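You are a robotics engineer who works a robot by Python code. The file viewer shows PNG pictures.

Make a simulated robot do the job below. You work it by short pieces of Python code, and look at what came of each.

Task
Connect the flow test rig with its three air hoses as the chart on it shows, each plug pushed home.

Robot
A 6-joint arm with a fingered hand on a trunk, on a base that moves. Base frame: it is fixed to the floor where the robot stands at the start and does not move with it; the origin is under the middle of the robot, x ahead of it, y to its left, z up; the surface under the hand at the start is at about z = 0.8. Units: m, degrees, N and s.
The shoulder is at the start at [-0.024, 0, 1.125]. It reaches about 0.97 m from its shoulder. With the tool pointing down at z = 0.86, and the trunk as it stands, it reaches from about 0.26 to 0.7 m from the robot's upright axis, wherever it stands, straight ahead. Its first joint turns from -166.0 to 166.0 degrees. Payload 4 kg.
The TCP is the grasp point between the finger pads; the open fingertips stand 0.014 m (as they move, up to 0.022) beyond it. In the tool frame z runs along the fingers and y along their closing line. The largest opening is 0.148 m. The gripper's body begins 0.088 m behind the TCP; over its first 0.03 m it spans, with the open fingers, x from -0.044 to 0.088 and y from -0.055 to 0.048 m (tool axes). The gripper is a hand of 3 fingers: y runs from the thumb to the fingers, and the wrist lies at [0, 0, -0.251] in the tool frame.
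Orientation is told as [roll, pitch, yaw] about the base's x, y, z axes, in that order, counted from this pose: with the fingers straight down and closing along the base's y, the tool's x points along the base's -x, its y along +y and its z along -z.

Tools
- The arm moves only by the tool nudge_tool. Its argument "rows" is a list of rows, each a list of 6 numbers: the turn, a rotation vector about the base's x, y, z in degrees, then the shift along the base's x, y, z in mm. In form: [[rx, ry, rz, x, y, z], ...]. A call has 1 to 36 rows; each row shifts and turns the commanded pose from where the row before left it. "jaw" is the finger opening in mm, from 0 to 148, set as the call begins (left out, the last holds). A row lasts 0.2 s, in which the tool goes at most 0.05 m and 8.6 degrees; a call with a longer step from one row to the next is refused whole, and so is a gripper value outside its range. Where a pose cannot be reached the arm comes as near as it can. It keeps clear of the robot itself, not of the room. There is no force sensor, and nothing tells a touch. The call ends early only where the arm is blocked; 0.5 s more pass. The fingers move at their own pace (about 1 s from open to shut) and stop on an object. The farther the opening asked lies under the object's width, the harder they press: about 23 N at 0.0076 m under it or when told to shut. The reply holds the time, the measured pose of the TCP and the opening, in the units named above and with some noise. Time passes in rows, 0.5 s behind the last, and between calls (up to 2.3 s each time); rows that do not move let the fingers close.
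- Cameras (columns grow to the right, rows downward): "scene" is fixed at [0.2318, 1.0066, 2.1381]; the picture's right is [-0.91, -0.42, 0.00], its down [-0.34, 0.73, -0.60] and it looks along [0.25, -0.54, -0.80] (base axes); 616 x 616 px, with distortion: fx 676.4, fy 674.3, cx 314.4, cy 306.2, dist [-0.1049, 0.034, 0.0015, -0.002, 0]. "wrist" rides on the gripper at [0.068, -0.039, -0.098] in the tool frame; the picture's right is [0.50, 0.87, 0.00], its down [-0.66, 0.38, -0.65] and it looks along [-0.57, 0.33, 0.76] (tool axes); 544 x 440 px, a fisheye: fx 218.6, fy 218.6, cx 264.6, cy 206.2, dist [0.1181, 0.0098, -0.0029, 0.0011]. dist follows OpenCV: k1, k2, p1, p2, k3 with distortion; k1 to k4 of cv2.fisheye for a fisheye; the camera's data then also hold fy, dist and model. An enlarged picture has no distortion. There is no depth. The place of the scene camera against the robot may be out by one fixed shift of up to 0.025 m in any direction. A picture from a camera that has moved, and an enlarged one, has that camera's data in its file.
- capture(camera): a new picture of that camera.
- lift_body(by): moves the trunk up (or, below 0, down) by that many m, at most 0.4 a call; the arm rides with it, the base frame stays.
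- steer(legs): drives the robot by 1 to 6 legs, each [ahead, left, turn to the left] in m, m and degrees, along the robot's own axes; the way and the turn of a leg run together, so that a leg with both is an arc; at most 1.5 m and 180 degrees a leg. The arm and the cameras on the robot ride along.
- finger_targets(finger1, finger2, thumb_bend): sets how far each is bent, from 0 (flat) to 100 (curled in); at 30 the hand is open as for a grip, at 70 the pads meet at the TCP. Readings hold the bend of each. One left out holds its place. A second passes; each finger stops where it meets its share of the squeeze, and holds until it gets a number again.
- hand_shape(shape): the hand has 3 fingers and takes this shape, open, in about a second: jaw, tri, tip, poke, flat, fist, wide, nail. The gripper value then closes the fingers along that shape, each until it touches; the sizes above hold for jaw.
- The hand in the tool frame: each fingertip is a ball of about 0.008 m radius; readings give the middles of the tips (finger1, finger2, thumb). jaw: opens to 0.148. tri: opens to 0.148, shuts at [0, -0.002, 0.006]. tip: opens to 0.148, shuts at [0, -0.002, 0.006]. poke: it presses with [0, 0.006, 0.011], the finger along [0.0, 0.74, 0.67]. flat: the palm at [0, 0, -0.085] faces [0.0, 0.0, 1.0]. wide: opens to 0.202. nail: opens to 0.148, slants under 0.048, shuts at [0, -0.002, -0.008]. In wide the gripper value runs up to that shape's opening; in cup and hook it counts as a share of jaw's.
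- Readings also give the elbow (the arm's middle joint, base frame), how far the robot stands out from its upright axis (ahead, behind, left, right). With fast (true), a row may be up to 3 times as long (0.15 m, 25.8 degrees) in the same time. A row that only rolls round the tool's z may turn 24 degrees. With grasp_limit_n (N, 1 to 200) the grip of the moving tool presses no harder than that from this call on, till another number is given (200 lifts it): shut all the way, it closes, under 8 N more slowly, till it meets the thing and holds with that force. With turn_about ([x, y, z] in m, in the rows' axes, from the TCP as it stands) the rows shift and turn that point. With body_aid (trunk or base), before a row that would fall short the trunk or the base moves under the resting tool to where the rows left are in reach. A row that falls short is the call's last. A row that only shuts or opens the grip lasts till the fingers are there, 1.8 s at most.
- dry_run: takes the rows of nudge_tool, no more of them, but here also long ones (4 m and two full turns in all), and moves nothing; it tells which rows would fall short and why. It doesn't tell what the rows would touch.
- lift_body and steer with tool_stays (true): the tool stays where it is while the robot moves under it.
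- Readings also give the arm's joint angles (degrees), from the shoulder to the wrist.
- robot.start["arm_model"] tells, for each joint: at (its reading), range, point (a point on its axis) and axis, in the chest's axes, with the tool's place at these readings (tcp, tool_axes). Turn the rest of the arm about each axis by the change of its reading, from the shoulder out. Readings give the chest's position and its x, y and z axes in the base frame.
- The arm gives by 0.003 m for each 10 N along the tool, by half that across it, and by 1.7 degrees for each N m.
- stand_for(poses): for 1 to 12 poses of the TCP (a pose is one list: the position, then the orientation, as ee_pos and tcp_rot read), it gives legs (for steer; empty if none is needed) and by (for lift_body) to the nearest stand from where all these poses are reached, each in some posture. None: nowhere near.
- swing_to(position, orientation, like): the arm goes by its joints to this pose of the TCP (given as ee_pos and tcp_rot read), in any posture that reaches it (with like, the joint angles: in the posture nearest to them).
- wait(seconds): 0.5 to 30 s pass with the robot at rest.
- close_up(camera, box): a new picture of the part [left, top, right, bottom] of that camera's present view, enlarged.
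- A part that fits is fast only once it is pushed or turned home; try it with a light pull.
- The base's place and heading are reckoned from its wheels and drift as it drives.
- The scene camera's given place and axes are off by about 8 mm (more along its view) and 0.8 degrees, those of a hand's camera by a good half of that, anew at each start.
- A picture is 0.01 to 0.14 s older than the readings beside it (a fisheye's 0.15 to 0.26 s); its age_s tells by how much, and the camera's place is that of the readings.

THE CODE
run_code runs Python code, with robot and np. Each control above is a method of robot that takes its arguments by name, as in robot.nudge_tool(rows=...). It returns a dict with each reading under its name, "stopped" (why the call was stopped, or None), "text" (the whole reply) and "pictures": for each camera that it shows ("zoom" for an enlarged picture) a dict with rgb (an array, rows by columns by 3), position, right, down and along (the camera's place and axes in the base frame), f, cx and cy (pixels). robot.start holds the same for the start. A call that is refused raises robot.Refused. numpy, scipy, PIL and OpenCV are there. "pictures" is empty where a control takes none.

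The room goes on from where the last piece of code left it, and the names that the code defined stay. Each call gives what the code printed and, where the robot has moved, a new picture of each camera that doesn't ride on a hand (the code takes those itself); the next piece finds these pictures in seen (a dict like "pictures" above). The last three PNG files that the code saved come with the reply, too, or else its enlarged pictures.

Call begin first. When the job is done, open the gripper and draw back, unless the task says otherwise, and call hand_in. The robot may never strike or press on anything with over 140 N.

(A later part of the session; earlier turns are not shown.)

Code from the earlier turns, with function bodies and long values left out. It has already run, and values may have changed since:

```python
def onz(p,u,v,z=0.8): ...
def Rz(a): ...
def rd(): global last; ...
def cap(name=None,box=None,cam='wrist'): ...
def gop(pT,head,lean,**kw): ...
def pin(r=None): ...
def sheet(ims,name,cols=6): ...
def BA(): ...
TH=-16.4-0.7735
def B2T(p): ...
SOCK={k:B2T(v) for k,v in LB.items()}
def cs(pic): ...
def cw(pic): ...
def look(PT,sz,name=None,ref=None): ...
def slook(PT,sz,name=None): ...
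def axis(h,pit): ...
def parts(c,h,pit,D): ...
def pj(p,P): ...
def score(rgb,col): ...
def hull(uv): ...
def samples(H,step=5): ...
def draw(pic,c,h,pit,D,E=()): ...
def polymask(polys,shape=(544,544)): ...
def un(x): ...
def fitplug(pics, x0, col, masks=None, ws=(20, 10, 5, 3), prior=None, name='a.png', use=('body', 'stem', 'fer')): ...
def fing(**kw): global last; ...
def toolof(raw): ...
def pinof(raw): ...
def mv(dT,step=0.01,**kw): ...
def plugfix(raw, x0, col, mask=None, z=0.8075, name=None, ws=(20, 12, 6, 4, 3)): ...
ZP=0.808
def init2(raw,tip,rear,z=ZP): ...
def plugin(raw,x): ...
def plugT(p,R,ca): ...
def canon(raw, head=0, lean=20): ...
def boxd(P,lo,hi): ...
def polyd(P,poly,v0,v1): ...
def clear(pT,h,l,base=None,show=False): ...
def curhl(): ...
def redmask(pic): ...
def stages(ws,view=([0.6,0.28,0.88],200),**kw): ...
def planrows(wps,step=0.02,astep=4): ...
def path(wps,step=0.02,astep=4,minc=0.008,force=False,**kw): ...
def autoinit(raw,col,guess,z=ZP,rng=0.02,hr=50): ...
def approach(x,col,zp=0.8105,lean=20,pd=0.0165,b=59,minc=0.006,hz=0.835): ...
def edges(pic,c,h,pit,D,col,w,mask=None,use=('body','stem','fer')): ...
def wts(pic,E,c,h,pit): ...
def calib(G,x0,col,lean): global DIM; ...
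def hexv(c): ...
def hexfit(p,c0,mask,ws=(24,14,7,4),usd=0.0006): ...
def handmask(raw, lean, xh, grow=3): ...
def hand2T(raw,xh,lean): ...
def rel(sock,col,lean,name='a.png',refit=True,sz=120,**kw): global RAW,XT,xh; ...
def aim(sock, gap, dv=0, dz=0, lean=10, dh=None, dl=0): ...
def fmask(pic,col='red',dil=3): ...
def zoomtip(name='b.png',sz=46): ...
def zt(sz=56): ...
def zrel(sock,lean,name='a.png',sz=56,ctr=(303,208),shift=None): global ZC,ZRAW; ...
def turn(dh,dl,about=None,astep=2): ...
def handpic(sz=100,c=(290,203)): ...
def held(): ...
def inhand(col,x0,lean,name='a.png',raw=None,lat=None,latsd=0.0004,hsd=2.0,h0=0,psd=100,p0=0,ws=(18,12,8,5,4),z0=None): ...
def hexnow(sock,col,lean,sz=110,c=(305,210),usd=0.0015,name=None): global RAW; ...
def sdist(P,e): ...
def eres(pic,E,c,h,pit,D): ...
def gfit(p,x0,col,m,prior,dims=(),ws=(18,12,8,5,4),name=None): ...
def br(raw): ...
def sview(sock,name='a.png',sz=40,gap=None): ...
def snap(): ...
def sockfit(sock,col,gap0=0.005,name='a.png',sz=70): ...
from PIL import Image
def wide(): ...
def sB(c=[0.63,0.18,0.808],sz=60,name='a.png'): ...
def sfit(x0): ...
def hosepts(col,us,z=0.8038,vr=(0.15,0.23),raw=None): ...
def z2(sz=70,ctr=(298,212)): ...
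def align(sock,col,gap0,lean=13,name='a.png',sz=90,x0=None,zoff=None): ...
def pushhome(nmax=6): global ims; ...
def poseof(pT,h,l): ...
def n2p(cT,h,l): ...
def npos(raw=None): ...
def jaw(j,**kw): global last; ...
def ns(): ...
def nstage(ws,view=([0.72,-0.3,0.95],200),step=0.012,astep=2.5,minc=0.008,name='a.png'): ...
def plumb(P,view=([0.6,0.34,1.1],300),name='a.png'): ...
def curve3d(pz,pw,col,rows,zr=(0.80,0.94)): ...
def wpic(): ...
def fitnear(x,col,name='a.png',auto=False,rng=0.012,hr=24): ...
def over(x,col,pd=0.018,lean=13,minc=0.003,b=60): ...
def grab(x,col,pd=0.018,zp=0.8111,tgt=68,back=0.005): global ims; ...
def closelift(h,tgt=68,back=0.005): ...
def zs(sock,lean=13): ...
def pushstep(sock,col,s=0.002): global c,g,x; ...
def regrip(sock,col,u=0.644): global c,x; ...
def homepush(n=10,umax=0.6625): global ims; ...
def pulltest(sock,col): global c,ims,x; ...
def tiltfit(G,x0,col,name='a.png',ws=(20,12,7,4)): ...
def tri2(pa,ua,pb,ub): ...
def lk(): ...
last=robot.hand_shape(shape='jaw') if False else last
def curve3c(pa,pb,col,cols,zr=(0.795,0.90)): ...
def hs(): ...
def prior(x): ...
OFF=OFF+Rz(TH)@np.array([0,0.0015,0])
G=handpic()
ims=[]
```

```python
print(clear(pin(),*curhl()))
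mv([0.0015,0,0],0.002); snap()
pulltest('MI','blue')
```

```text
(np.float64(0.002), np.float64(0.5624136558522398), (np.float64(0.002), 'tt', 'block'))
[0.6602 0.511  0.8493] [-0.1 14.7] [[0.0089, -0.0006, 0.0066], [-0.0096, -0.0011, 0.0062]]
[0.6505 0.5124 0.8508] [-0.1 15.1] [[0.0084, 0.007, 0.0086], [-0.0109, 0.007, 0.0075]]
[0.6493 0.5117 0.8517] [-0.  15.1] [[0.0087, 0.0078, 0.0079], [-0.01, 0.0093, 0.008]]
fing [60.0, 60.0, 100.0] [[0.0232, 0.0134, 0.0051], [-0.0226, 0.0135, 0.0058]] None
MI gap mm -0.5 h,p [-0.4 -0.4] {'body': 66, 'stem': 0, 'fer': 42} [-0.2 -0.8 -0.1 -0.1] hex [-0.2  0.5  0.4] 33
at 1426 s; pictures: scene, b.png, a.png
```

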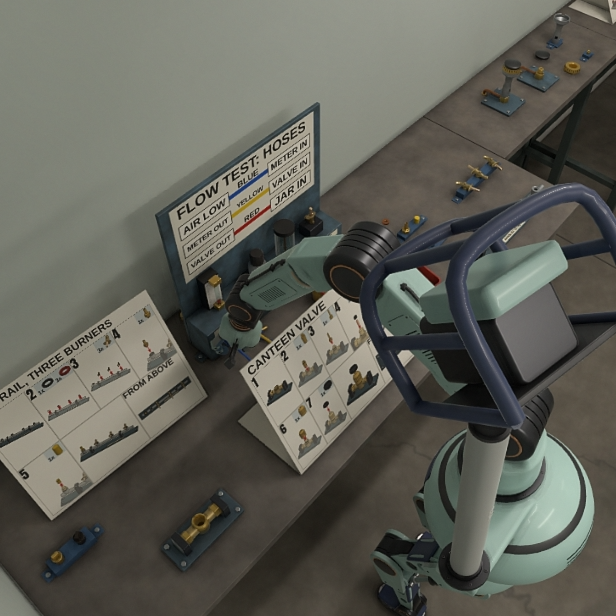

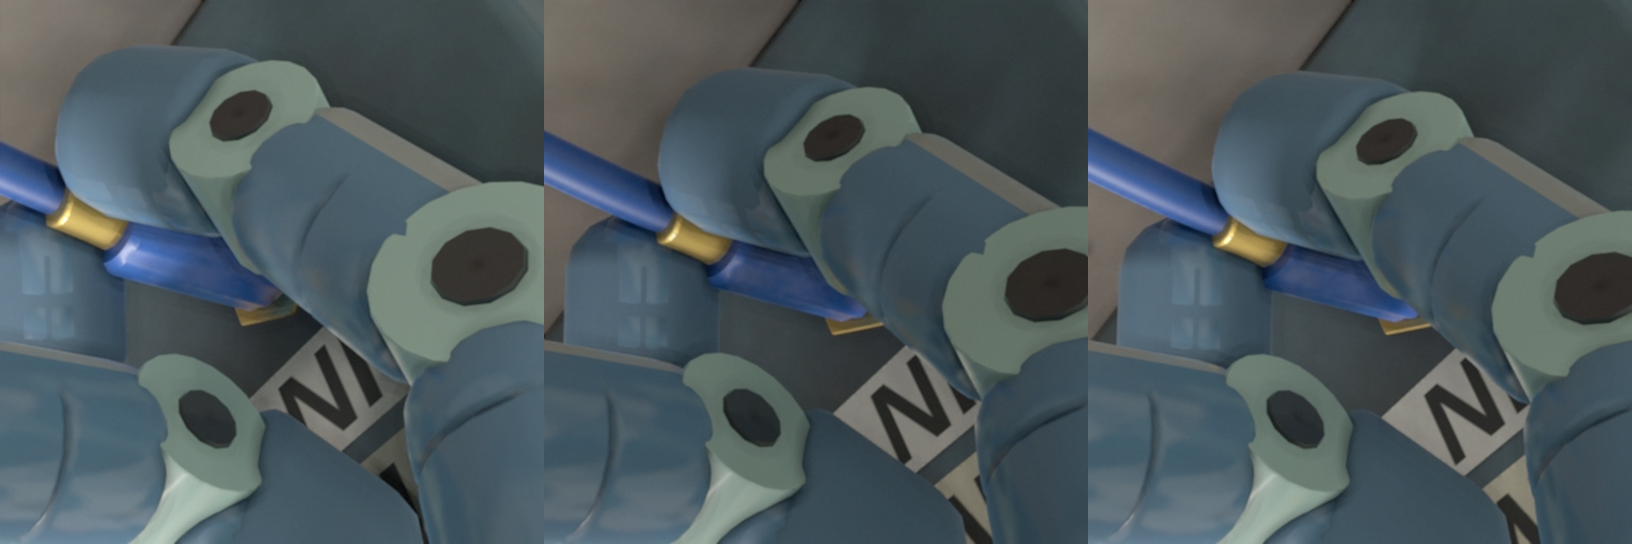

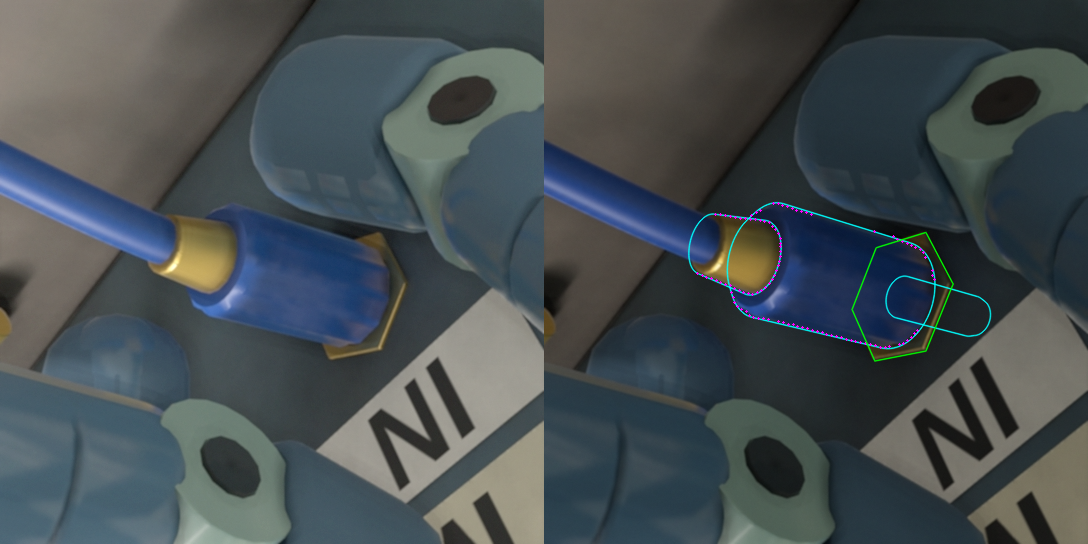

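```python
ok=path([[0.640,0.511,0.88,0,13],[0.61,0.47,0.905,0,5]],step=0.012)
Wb=look([0.60,0.42,0.81],170)
ok=path([[0.60,0.34,0.905,0,5]],step=0.02)
Wa=look([0.60,0.42,0.81],170); W=wpic()
Image.fromarray(np.hstack([br(Wa),br(Wb)])).save('a.png'); Image.fromarray(W).save('b.png'); Image.fromarray(br(slook([0.65,0.45,0.83],110))).save('c.png')
```

```text
path rows 8 min clear (np.float64(0.016), 'tt', 'block') [ 0.6456  0.5112  0.8608 -0.0219 14.3333] max reach 0.547
at [0.6093 0.47   0.9032] [0.1 5.1] [-5.0, 34.2, 0.0, 94.0, -2.3, 39.1, 8.9] [[0.0232, 0.0134, 0.0051], [-0.0226, 0.0135, 0.0058]]
path rows 7 min clear (np.float64(0.041), 'cam', 'easel') [0.6   0.34  0.905 0.    5.   ] max reach 0.542
at [0.6022 0.3399 0.9059] [-0.2  5. ] [9.3, 33.0, 0.0, 96.0, 3.1, 38.7, -9.0] [[0.0232, 0.0134, 0.0051], [-0.0226, 0.0135, 0.0058]]
at 1431 s; pictures: scene, a.png, b.png, c.png
```

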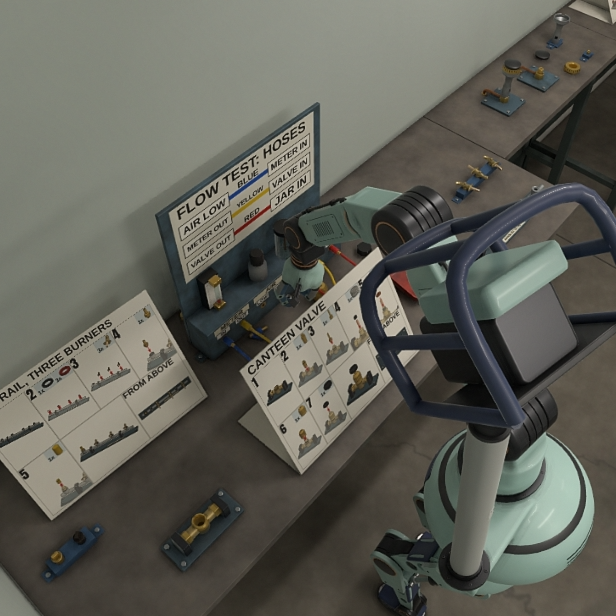

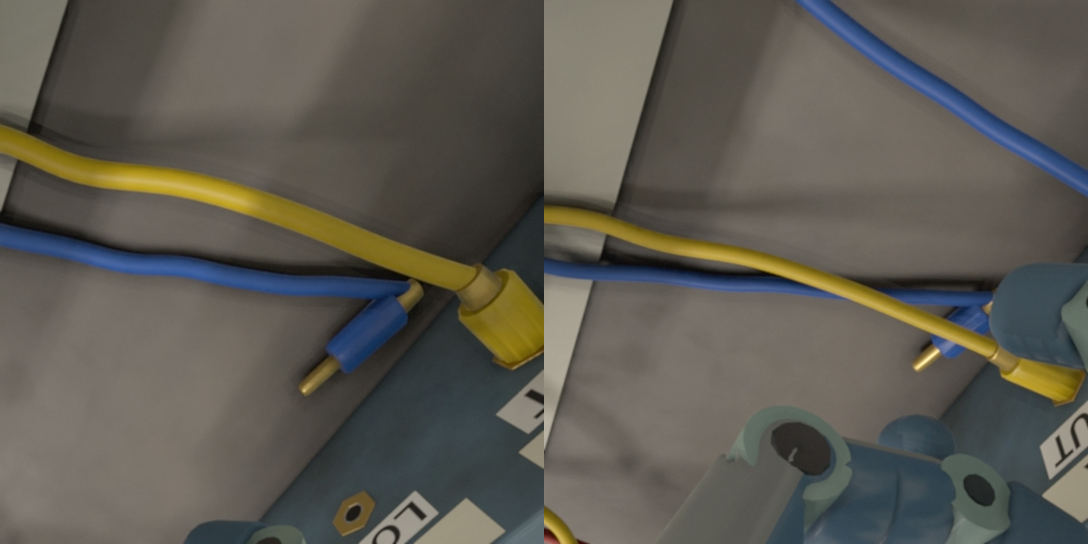

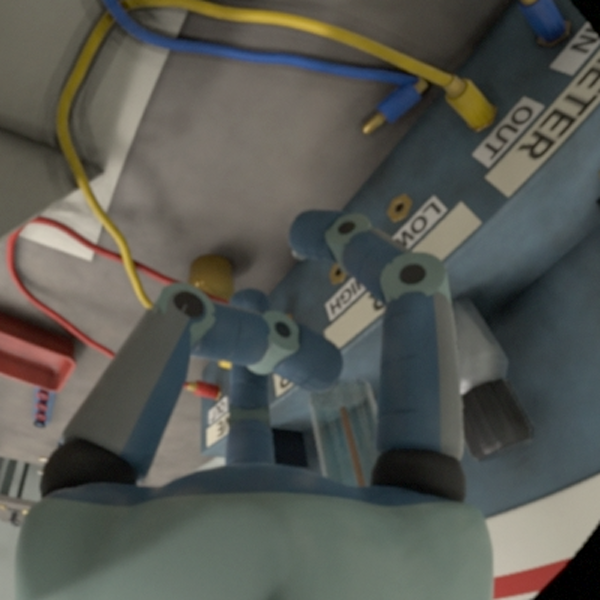

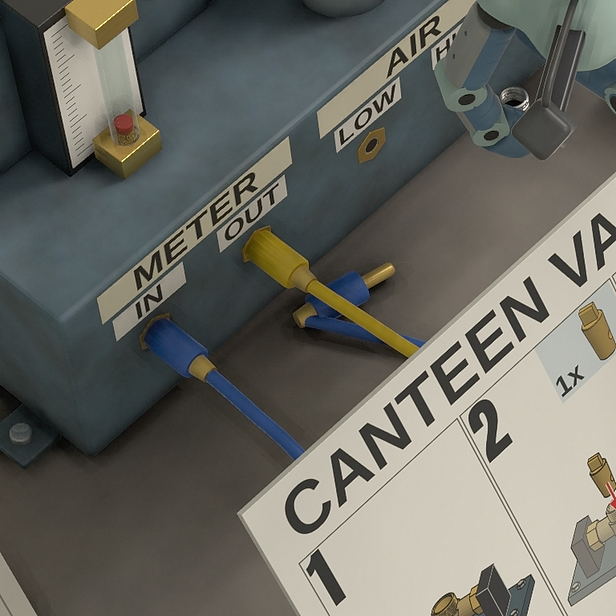

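```python
pa,pb=cw(Wa),cw(Wb)
bl=curve3c(pa,pb,'blue',[(c,215,305) for c in (5,40,80,120,160,200,240,280,320,360)],zr=(0.795,0.825)); print(bl)
for r in bl: print(B2T(onz(pa,r[5],r[6],0.8038)))
ye=curve3c(pa,pb,'yellow',[(c,110,300) for c in (5,50,100,150,200,250,300,350,400,450)],zr=(0.795,0.87)); print(ye)
for n,uv in (('b2tip',(303,392)),('b2fer',(415,285))): print(n,B2T(onz(pa,*uv,0.808)))
print(npos(),last['fingertips'])
```

```text
[[  0.5272   0.387    0.8054  19.       0.1811   5.     236.    ]
 [  0.5379   0.391    0.8037  20.       0.1825  40.     242.5   ]
 [  0.5508   0.3956   0.8029  19.       0.1869  80.     251.5   ]
 [  0.5643   0.4002   0.8027  20.       0.1904 120.     261.5   ]
 [  0.5772   0.4065   0.8027  20.       0.193  160.     265.    ]
 [  0.5897   0.4126   0.8054  13.       0.1932 200.     269.5   ]
 [  0.6027   0.418    0.8089   5.       0.1025 240.     277.5   ]
 [  0.6204   0.4243   0.7987   4.       0.0498 280.     284.    ]
 [  0.6314   0.431    0.8052  18.       0.2009 320.     286.    ]
 [  0.6441   0.4379   0.8069  19.       0.2107 360.     288.    ]]
[0.5271 0.3867 0.8037]
[0.5379 0.391  0.8037]
[0.5508 0.3957 0.8037]
[0.5642 0.4003 0.8037]
[0.577  0.4065 0.8037]
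[0.5902 0.4126 0.8037]
[0.6043 0.4181 0.8037]
[0.6185 0.424  0.8037]
[0.632  0.4311 0.8037]
[0.6457 0.4383 0.8037]
[[  0.5192   0.4084   0.8089  19.       0.2685   5.     139.5   ]
 [  0.5324   0.4115   0.8117  18.       0.2777  50.     158.5   ]
 [  0.5468   0.4162   0.8142  18.       0.2833 100.     173.5   ]
 [  0.5602   0.4228   0.8174  17.       0.29   150.     178.5   ]
 [  0.5735   0.4286   0.8222  18.       0.2829 200.     187.    ]
 [  0.5877   0.4334   0.8259  15.       0.2867 250.     201.    ]
 [  0.6023   0.4376   0.8299  15.       0.2921 300.     218.5   ]
 [  0.6165   0.4411   0.8364  13.       0.2853 350.     238.5   ]
 [  0.6315   0.4449   0.8407  12.       0.288  400.     258.5   ]
 [  0.6444   0.4489   0.8472  14.       0.2916 450.     274.5   ]]
b2tip [0.6517 0.4013 0.8079]
b2fer [0.6608 0.4487 0.8079]
[0.5886 0.3399 0.9183] [[0.0232, 0.0134, 0.0051], [-0.0226, 0.0135, 0.0058], [-0.0001, 0.0285, -0.0393]]
at 1431 s; pictures: none, as the robot has not moved
```

```python
fing(finger1=64,finger2=64)
P0=np.array([0.594,0.4141,0]); l=axis(22+90,0)
q=P0-0.015*l
ok=path([[q[0],q[1],0.86,22,-3],[q[0],q[1],0.823,22,-3]],step=0.01)
raw=cap(); print(hosepts('blue',[0.565,0.58,0.595],vr=(0.39,0.43),raw=raw),pinof(raw))
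ims=[]; hs(); sheet(ims,'a.png',1)
```

```text
fing [64.0, 64.0, 100.0] [[0.0179, 0.0099, 0.0057], [-0.0158, 0.009, 0.0059]] None
path rows 12 min clear (np.float64(0.034), 'cam', 'easel') [ 0.5996  0.4002  0.823  22.     -3.    ] max reach 0.569
at [0.5977 0.4007 0.8238] [21.9 -3.1] [2.5, 44.5, 0.0, 88.8, -1.1, 41.9, -21.2] [[0.0179, 0.0099, 0.0057], [-0.0158, 0.009, 0.0059]]
[[ 0.565   0.4007  0.2092 12.    ]
 [ 0.58    0.4083  0.2127 12.    ]
 [ 0.595   0.4105  0.0371 16.    ]] [0.5976 0.4    0.8246]
[0.5977 0.4007 0.8238] [[0.0179, 0.0099, 0.0057], [-0.0158, 0.009, 0.0059]]
at 1435 s; pictures: scene, a.png
```

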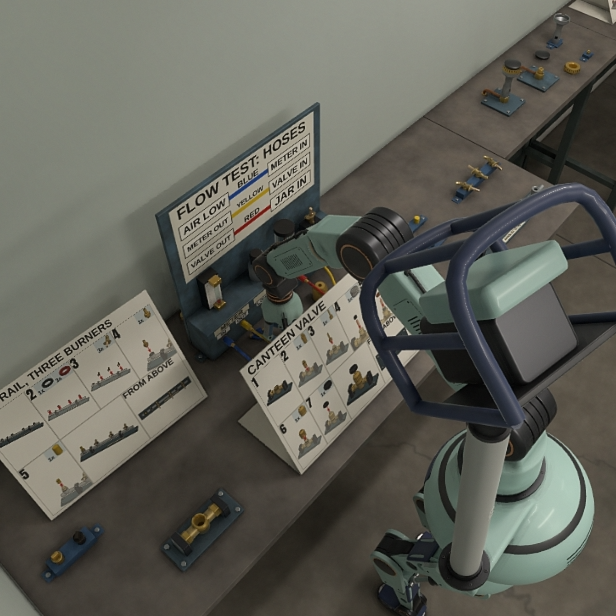

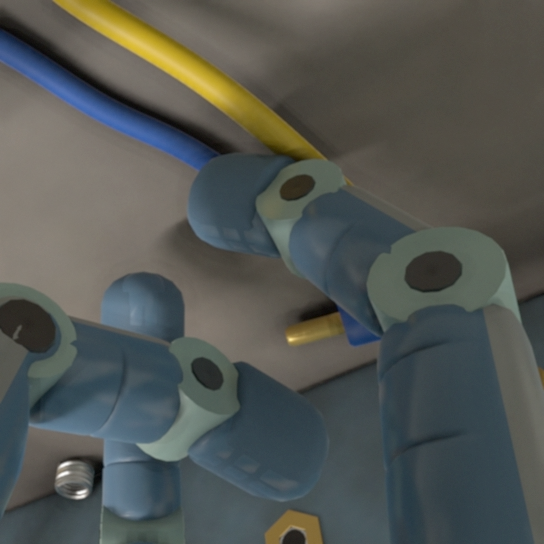

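```python
ims=[]
d=np.array([0.5945,0.4143,0.822])-pinof(raw); mv(d,0.004)
mv([0,0,0.8112-pin()[2]],0.003); hs()
fing(finger1=67,finger2=67); fing(finger1=71,finger2=71); rd(); hs()
mv([-0.003,-0.001,0.004],0.003)
ok=path([[0.556,0.400,0.816,20,-12]],step=0.005,minc=0.003); hs()
sheet(ims,'a.png',3); Image.fromarray(br(slook([0.65,0.42,0.83],110))).save('c.png')
```

```text
[0.5945 0.4128 0.8126] [[0.015, 0.0099, 0.0056], [-0.0158, 0.009, 0.0059]]
fing [67.0, 67.0, 100.0] [[0.0116, 0.0085, 0.0058], [-0.0121, 0.0074, 0.006]] None
fing [70.0, 70.0, 100.0] [[0.0064, 0.0033, 0.0049], [-0.0064, 0.0033, 0.0062]] None
[0.5943 0.4129 0.8125] [[0.0064, 0.0033, 0.0049], [-0.0064, 0.0033, 0.0062]]
path rows 8 min clear (np.float64(0.013), 'cam', 'easel') [  0.556   0.4     0.816  20.    -12.   ] max reach 0.564
at [0.5569 0.3987 0.8164] [ 20.3 -11.9] [1.1, 45.3, 0.0, 89.7, -5.3, 48.7, -15.1] [[0.0064, 0.0033, 0.0049], [-0.0064, 0.0033, 0.0062]]
[0.5569 0.3987 0.8164] [[0.0064, 0.0033, 0.0049], [-0.0064, 0.0033, 0.0062]]
at 1444 s; pictures: scene, a.png, c.png
```

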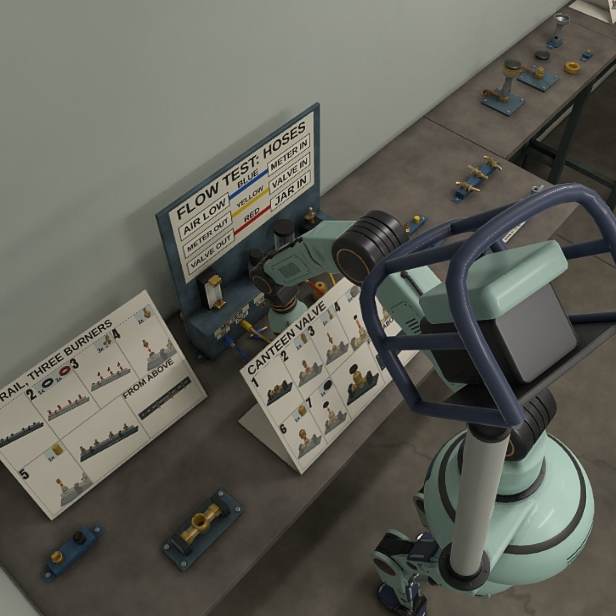

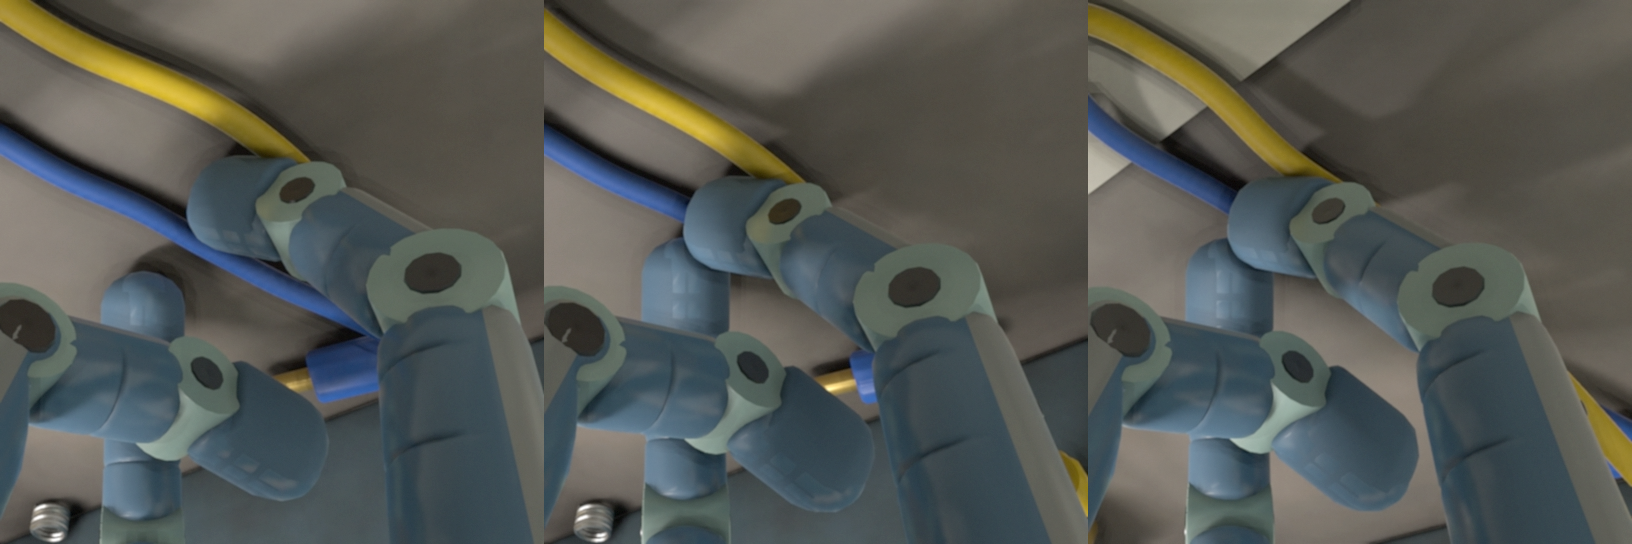

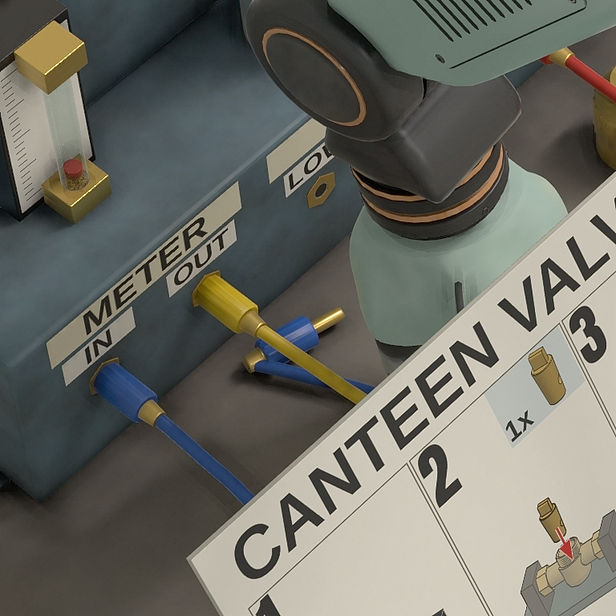

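```python
ims=[]
ok=path([[0.594,0.414,0.817,22,-2]],step=0.006,minc=0.003)
fing(finger1=64,finger2=64)
raw=cap(); hp=hosepts('blue',[0.565,0.58],vr=(0.39,0.43),raw=raw); print(hp,pinof(raw),pin())
d=np.array([0.594,hp[1,1]+0.014*0.42,0.8102])-0.5*(pinof(raw)+pin()); mv(d,0.003); hs()
if pin()[2]>0.8111: mv([0,0,-0.001],0.003); print(pin())
fing(finger1=67,finger2=67); fing(finger1=71,finger2=71); rd(); hs()
sheet(ims,'a.png',2)
```

```text
path rows 7 min clear (np.float64(0.015), 'cam', 'easel') [  0.5622   0.4008   0.8165  20.5147 -10.486 ] max reach 0.564
at [0.5928 0.4138 0.8174] [21.9 -2.3] [1.2, 44.5, 0.0, 90.7, -0.6, 39.4, -20.3] [[0.007, 0.0034, 0.0051], [-0.0064, 0.0033, 0.0062]]
fing [64.0, 64.0, 100.0] [[0.0152, 0.0089, 0.0066], [-0.0158, 0.0094, 0.006]] None
[[ 0.565   0.4013  0.1918 12.    ]
 [ 0.58    0.4088  0.2114 12.    ]] [0.593  0.4146 0.8157] [0.5927 0.4137 0.8174]
[0.5943 0.4155 0.8106] [[0.0163, 0.0101, 0.0061], [-0.0158, 0.0094, 0.006]]
fing [67.0, 67.0, 100.0] [[0.012, 0.0076, 0.0054], [-0.0122, 0.0065, 0.0068]] None
fing [70.0, 70.0, 100.0] [[0.0065, 0.0043, 0.005], [-0.008, 0.0024, 0.0061]] None
[0.5943 0.4156 0.8105] [[0.0065, 0.0043, 0.005], [-0.008, 0.0024, 0.0061]]
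at 1452 s; pictures: scene, a.png
```

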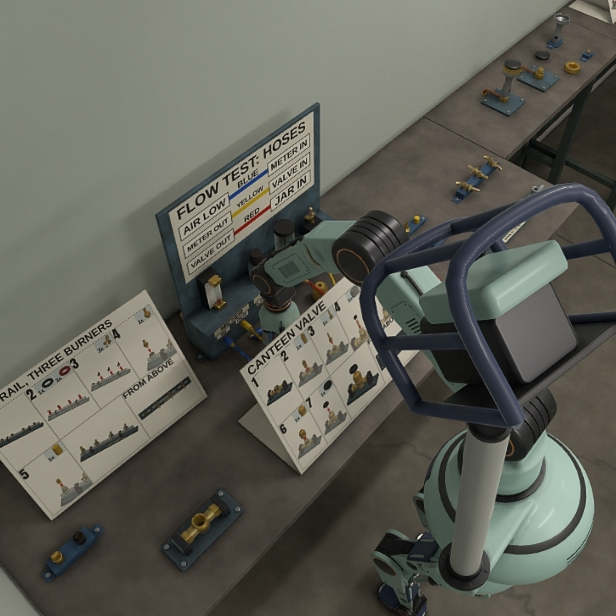

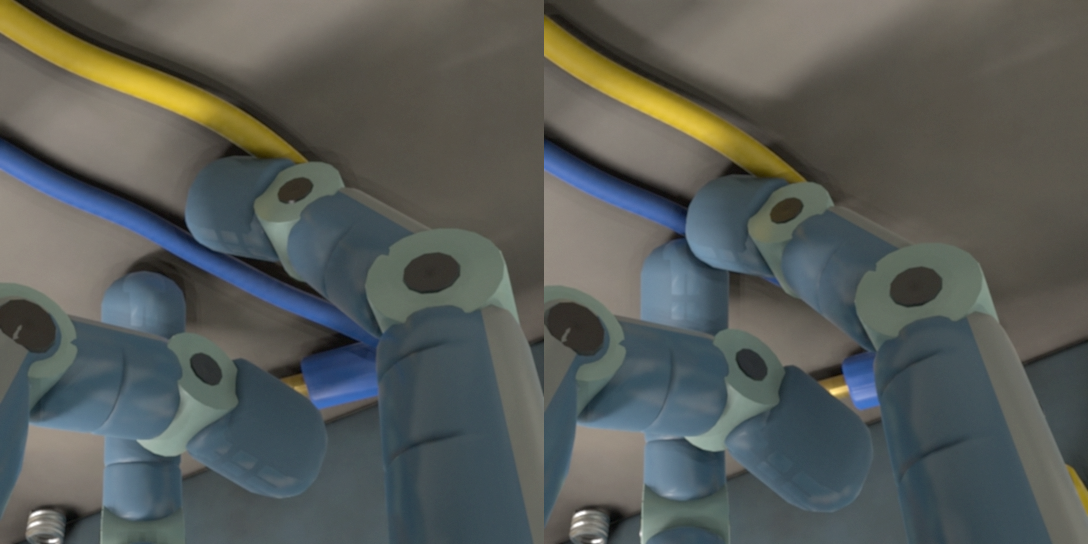

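```python
ims=[]
fing(finger1=66,finger2=66)
mv([0,0,-0.0017],0.002); print(pin())
fing(finger1=71,finger2=71); rd(); hs()
f=np.array(last['fingertips']); w=f[0,0]-f[1,0]; print(w)
if w>0.0155:
    mv([-0.003,-0.001,0.005],0.003)
    ok=path([[0.556,0.400,0.815,20,-12]],step=0.005,minc=0.003); hs()
    Image.fromarray(br(slook([0.65,0.42,0.83],110))).save('c.png')
sheet(ims,'a.png',2)
```

```text
fing [66.0, 66.0, 100.0] [[0.0127, 0.0075, 0.006], [-0.0134, 0.0075, 0.0057]] None
[0.5945 0.4172 0.809 ]
fing [70.0, 69.0, 100.0] [[0.0075, 0.0036, 0.0055], [-0.0082, 0.0038, 0.0064]] None
[0.5946 0.4172 0.8091] [[0.0075, 0.0036, 0.0055], [-0.0082, 0.0038, 0.0064]]
0.0157
path rows 8 min clear (np.float64(0.012), 'cam', 'easel') [  0.556   0.4     0.815  20.    -12.   ] max reach 0.564
at [0.554  0.3997 0.815 ] [ 20.2 -11.8] [1.1, 45.1, 0.0, 90.2, -4.9, 48.3, -15.4] [[0.0075, 0.0036, 0.0055], [-0.0093, 0.0038, 0.0062]]
[0.554  0.3997 0.815 ] [[0.0075, 0.0036, 0.0055], [-0.0093, 0.0038, 0.0062]]
at 1460 s; pictures: scene, c.png, a.png
```

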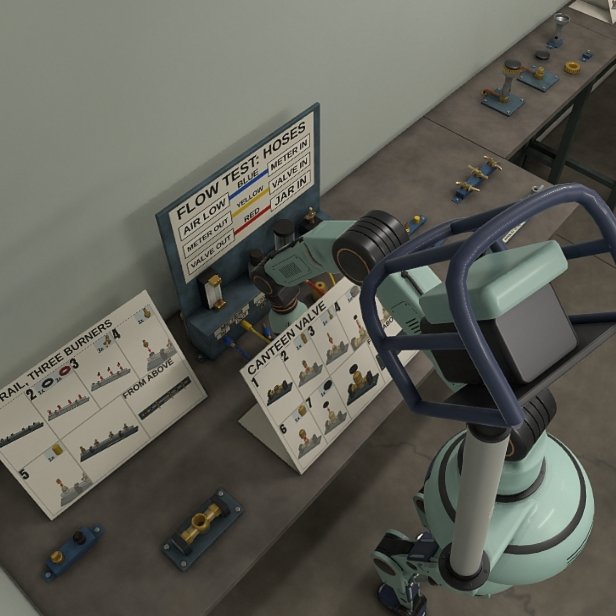

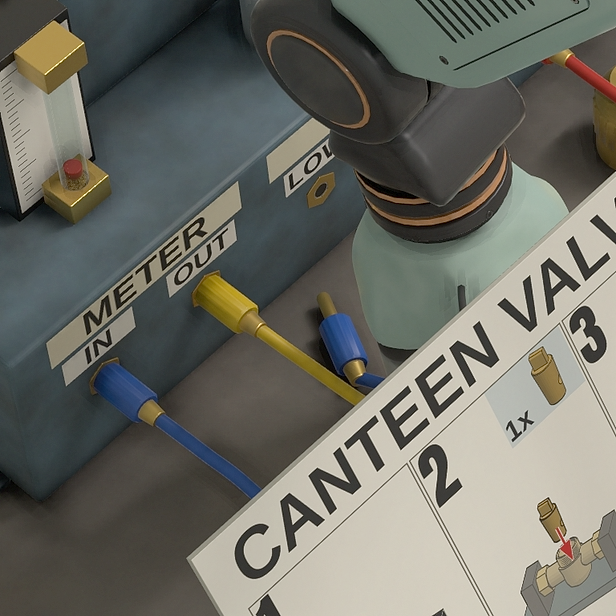

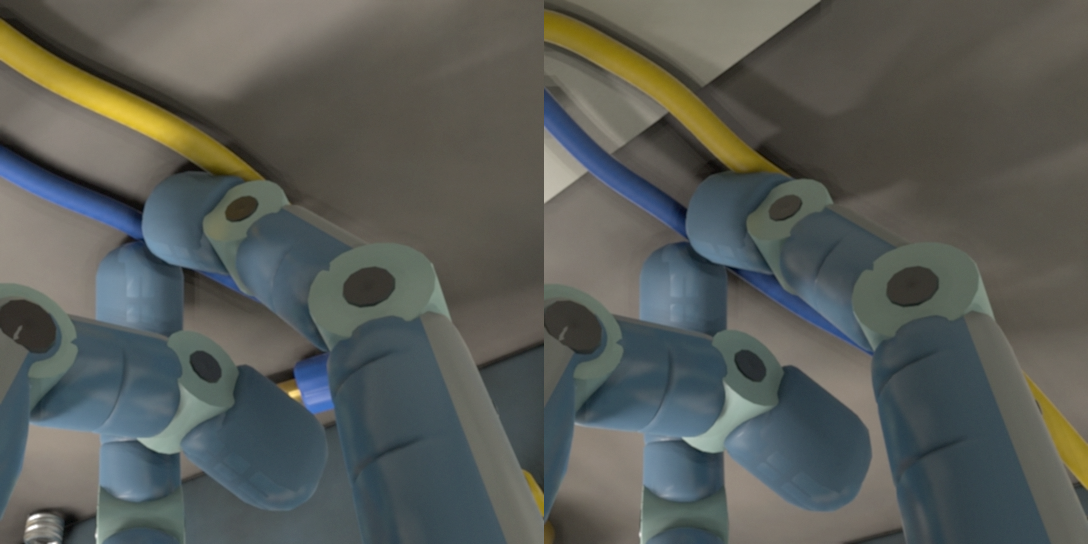

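```python
Z=slook([0.65,0.42,0.83],110)
for n,uv in (('tip',(322,296)),('fer',(358,378))): print(n,B2T(onz(cs(Z),*uv,0.808)))
ok=path([[0.547,0.378,0.815,10,-13]],step=0.005,minc=0.003); print(last['fingertips'])
Z=slook([0.65,0.42,0.83],110); Image.fromarray(br(Z)).save('c.png'); Image.fromarray(wpic()).save('a.png')
```

```text
tip [0.6626 0.4019 0.8079]
fer [0.6206 0.4229 0.8079]
path rows 5 min clear (np.float64(0.011), 'cam', 'easel') [  0.5526   0.3954   0.815   18.1337 -12.04  ] max reach 0.562
at [0.5489 0.3778 0.8143] [ 10.  -12.8] [3.9, 45.4, 0.0, 90.1, -2.7, 49.5, -9.6] [[0.0075, 0.0036, 0.0055], [-0.0093, 0.0038, 0.0062]]
[[0.0075, 0.0036, 0.0055], [-0.0093, 0.0038, 0.0062], [0.0003, 0.027, -0.0407]]
at 1462 s; pictures: scene, c.png, a.png
```

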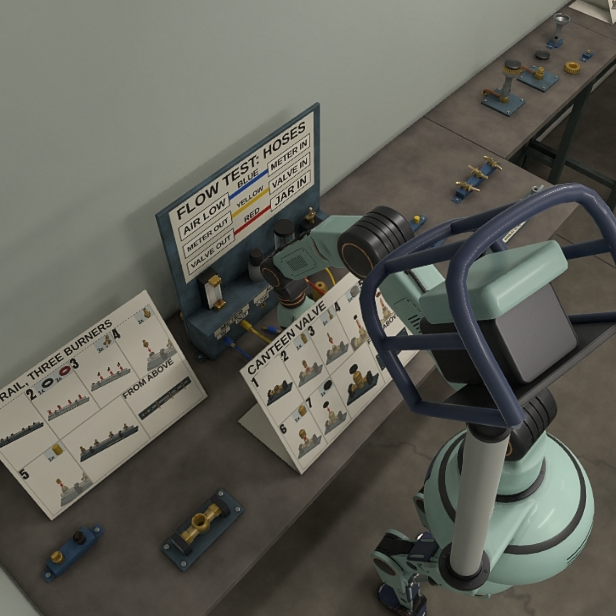

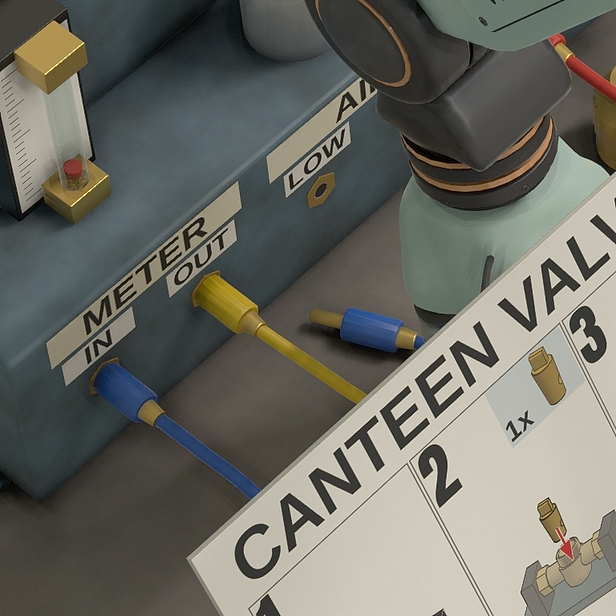

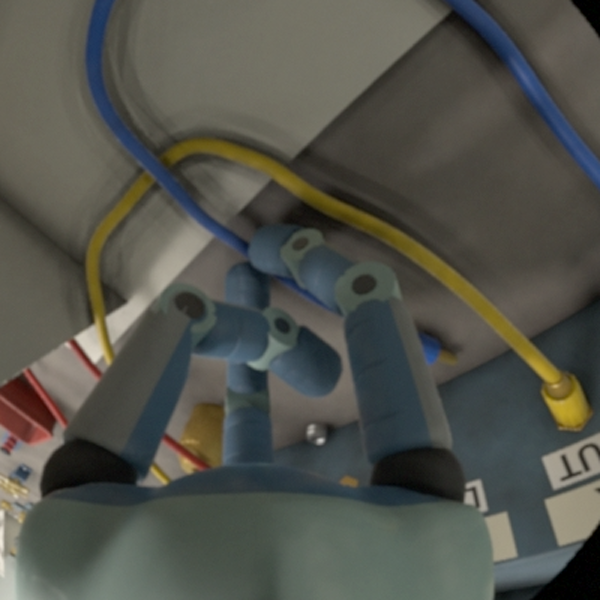

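```python
for n,uv in (('tip',(312,315)),('fer',(415,342))): print(n,B2T(onz(cs(Z),*uv,0.808)))
o=[]
ok=path([[0.549,0.347,0.815,0,-13]],step=0.005,minc=0.003); Z1=slook([0.65,0.39,0.83],100); o.append(br(Z1))
ok=ok and path([[0.541,0.368,0.815,8,-15]],step=0.005,minc=0.003); Z2=slook([0.65,0.39,0.83],100); o.append(br(Z2)); print(last['fingertips'])
sheet(o,'c.png',2); Image.fromarray(wpic()).save('a.png')
```

```text
tip [0.6588 0.4121 0.8079]
fer [0.615  0.3929 0.8079]
path rows 7 min clear (np.float64(0.017), 'kt', 'easel') [  0.5489   0.3734   0.8144   8.5432 -12.8286] max reach 0.567
at [0.5469 0.3473 0.8152] [  0.3 -13.2] [8.0, 45.9, 0.0, 88.9, -0.2, 50.9, -5.9] [[0.0084, 0.0033, 0.0056], [-0.0093, 0.0038, 0.0062]]
path rows 5 min clear (np.float64(0.012), 'kt', 'easel') [  0.5422   0.3639   0.815    6.4534 -14.64  ] max reach 0.566
at [0.542  0.3673 0.8163] [  7.9 -15.1] [5.1, 46.0, 0.0, 88.9, -2.6, 52.5, -8.9] [[0.0073, 0.0048, 0.0061], [-0.0093, 0.0038, 0.0062]]
[[0.0073, 0.0048, 0.0061], [-0.0093, 0.0038, 0.0062], [0.0, 0.0275, -0.0386]]
at 1466 s; pictures: scene, c.png, a.png
```

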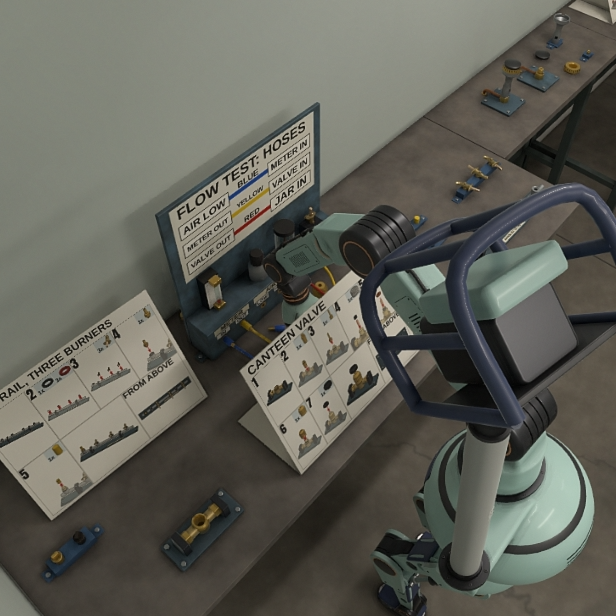

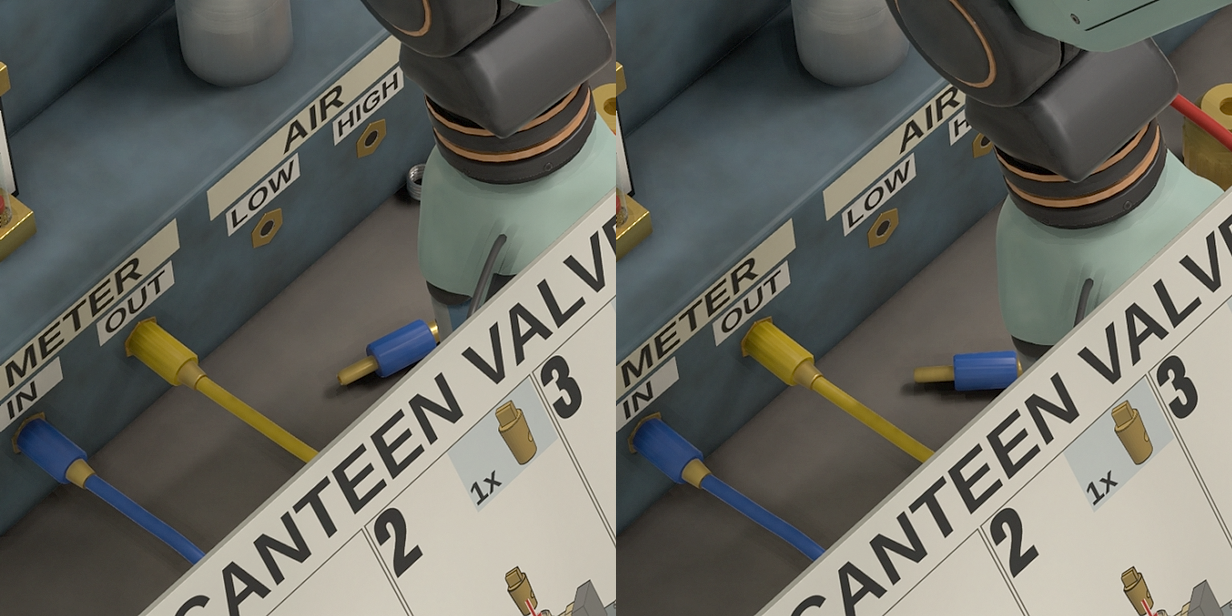

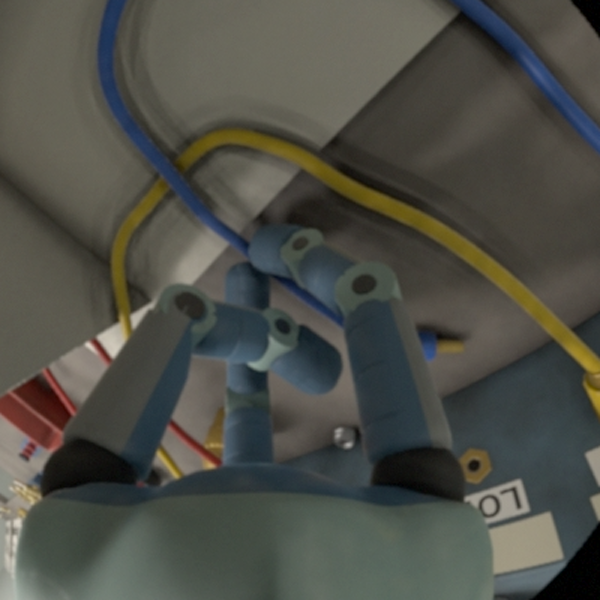

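```python
ok=path([[0.537,0.372,0.8125,8,-16]],step=0.004,minc=0.003)
fing(finger1=65,finger2=65); fing(finger1=62,finger2=62)
ok=path([[0.548,0.370,0.85,8,-12],[0.595,0.35,0.89,5,2]],step=0.012,minc=0.003)
G0=look([0.625,0.39,0.81],110); x0=autoinit(G0,'blue',[0.635,0.40,0.808,28,0],rng=0.02); x=plugfix(G0,x0,'blue',None,ZP,name='b.png')
pt=x[:3]-0.018*axis(x[3],0); print(pt)
for lean in (10,13): clear([pt[0],pt[1],0.811],x[3]+6,lean,show=True)
Image.fromarray(wpic()).save('a.png')
```

```text
path rows 2 min clear (np.float64(0.008), 'kt', 'easel') [  0.537    0.372    0.8125   8.     -16.    ] max reach 0.566
at [0.5368 0.3729 0.8115] [  7.9 -15.5] [4.5, 46.1, 0.0, 89.9, -2.9, 51.9, -7.9] [[0.0073, 0.0048, 0.0061], [-0.0093, 0.0038, 0.0062]]
fing [65.0, 65.0, 100.0] [[0.0147, 0.0086, 0.0064], [-0.016, 0.0078, 0.0066]] None
fing [62.0, 62.0, 100.0] [[0.0186, 0.0101, 0.0057], [-0.0199, 0.0112, 0.0066]] None
path rows 10 min clear (np.float64(0.012), 'kt', 'easel') [  0.5396   0.3721   0.8211   7.9003 -14.6251] max reach 0.561
at [0.5952 0.3502 0.8913] [5.  1.8] [8.2, 35.1, 0.0, 94.6, 1.9, 41.1, -12.2] [[0.0186, 0.0101, 0.0057], [-0.0199, 0.0112, 0.0066]]
plug [0.6302 0.3902 0.808 ] 65.05380096983464 n 96 med 0.3853577246629811 mean 0.04562530295477256
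[0.6226 0.3739 0.808 ]
reach 0.577 [(np.float64(0.003), 'k2', 'block'), (np.float64(0.017), 'palm', 'block'), (np.float64(0.023), 'cam', 'easel')]
reach 0.575 [(np.float64(0.003), 'k2', 'block'), (np.float64(0.019), 'palm', 'block'), (np.float64(0.02), 'cam', 'easel')]
at 1473 s; pictures: scene, b.png, a.png
```

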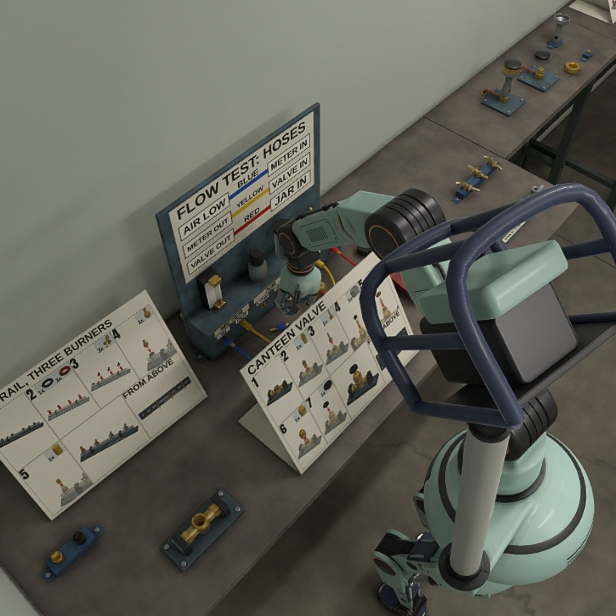

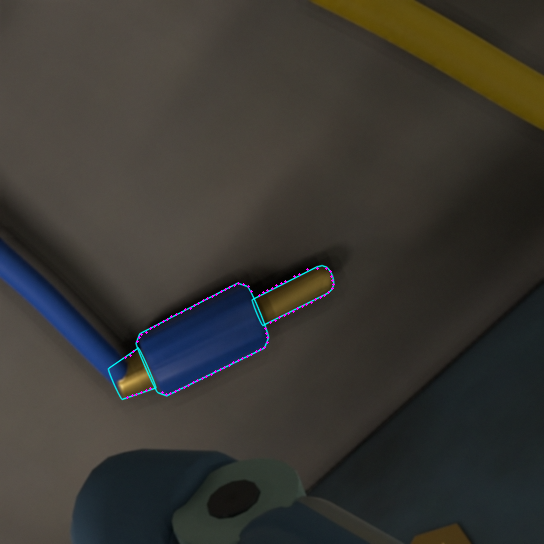

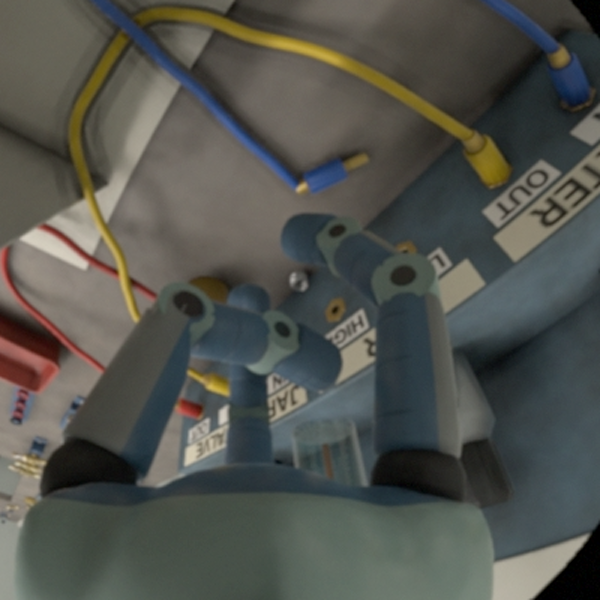

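```python
F=x[:3]-0.0336*axis(x[3],0); print('ferrule',F)
sk=-22
pt=x[:3]-0.010*axis(x[3],0); r=0.0236
wps=[]
for t in np.linspace(0,1,6):
    h=x[3]+(-3-x[3])*t; q=F+np.array([-0.006,0.004,0])*t+r*axis(h,0); wps.append([q[0],q[1],0.8145,h+sk,10+3*t]); print(np.round(wps[-1],4),clear(np.array(wps[-1][:3])-[0,0,0.004],h+sk,10+3*t))
fing(finger1=61,finger2=61)
ok=path([[pt[0],pt[1],0.865,x[3]+sk,10],[pt[0],pt[1],0.823,x[3]+sk,10]],step=0.01,minc=0.004)
x,G=fitnear(x,'blue',auto=True); print(pinof(G),x[:3]-0.010*axis(x[3],0))
```

```text
ferrule [0.616  0.3597 0.808 ]
[ 0.626   0.3811  0.8145 43.0538 10.    ] (np.float64(0.008), np.float64(0.5567352024051947), (np.float64(0.008), 'k2', 'block'))
[ 0.6295  0.379   0.8145 29.443  10.6   ] (np.float64(0.011), np.float64(0.5499685747305825), (np.float64(0.011), 'k2', 'block'))
[ 0.6323  0.3758  0.8145 15.8323 11.2   ] (np.float64(0.018), np.float64(0.5444508113751035), (np.float64(0.018), 'k2', 'block'))
[ 0.634   0.3718  0.8145  2.2215 11.8   ] (np.float64(0.023), np.float64(0.5407544405259261), (np.float64(0.023), 'fore', 'easel'))
[  0.6344   0.3673   0.8145 -11.3892  12.4   ] (np.float64(0.02), np.float64(0.5393676243722513), (np.float64(0.02), 'k1', 'block'))
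[  0.6336   0.3625   0.8145 -25.      13.    ] (np.float64(0.012), np.float64(0.5406301217401268), (np.float64(0.012), 'k1', 'block'))
fing [61.0, 61.0, 100.0] [[0.0203, 0.0134, 0.0067], [-0.0219, 0.0116, 0.0059]] None
path rows 15 min clear (np.float64(0.008), 'k2', 'block') [ 0.626   0.3811  0.865  43.0538 10.    ] max reach 0.555
at [0.6261 0.3807 0.8219] [43.2  9.9] [8.5, 44.3, 0.0, 91.4, 16.9, 31.7, -63.2] [[0.0203, 0.0134, 0.0067], [-0.0219, 0.0116, 0.0059]]
plug [0.6322 0.391  0.808 ] 64.9637195237024 n 117 med 0.33719153951466296 mean -0.06580215713857807
[0.6254 0.3802 0.8226] [0.628  0.3819 0.808 ]
at 1477 s; pictures: scene, a.png
```

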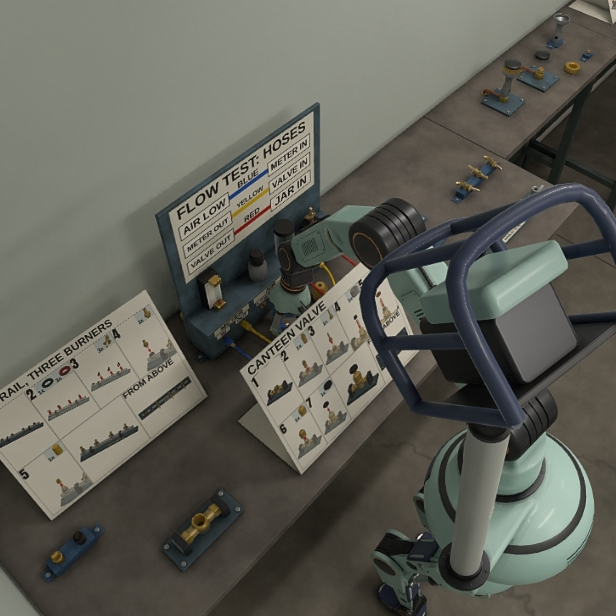

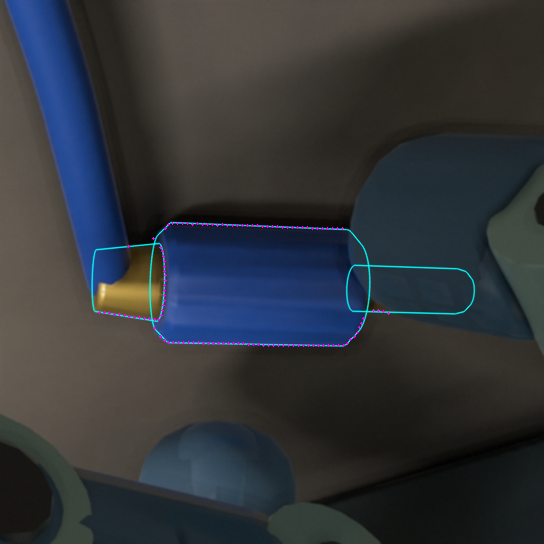

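```python
ims=[]
fing(finger1=62,finger2=62)
d=np.array([0.628,0.3815,0.8102])-0.5*(pinof(G)+pin()); mv(d,0.004); snap()
fing(finger1=64.5,finger2=64.5); fing(finger1=67.5,finger2=67.5); rd(); snap()
mv([-0.001,0,0.004],0.003); snap()
ok=path(wps[1:],step=0.005,astep=4,minc=0.004); snap()
sheet(ims,'a.png',2)
```

```text
fing [62.0, 62.0, 100.0] [[0.0201, 0.0107, 0.0063], [-0.0198, 0.0104, 0.0056]] None
[0.6279 0.3803 0.8099] [43.2  9.9] [[0.0201, 0.0107, 0.0063], [-0.0198, 0.0104, 0.0056]]
fing [64.0, 64.0, 100.0] [[0.0171, 0.0099, 0.0062], [-0.0171, 0.0085, 0.0063]] None
fing [66.0, 66.0, 100.0] [[0.0118, 0.007, 0.0074], [-0.0129, 0.0073, 0.0062]] None
[0.6269 0.3819 0.8097] [43.2  9.9] [[0.0128, 0.0103, 0.0065], [-0.0136, 0.0094, 0.0069]]
[0.627  0.3816 0.8134] [43.2  9.9] [[0.0128, 0.0103, 0.0065], [-0.0136, 0.0094, 0.0069]]
path rows 20 min clear (np.float64(0.007), 'k2', 'block') [ 0.6277  0.381   0.8136 39.7361 10.0752] max reach 0.556
at [0.6331 0.3636 0.8171] [-24.7  13.1] [3.4, 43.4, 0.0, 95.5, -13.4, 22.1, 35.6] [[0.0128, 0.0103, 0.0065], [-0.0123, 0.0076, 0.0058]]
[0.6331 0.3636 0.8171] [-24.7  13.1] [[0.0128, 0.0103, 0.0065], [-0.0123, 0.0076, 0.0058]]
at 1489 s; pictures: scene, a.png
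```

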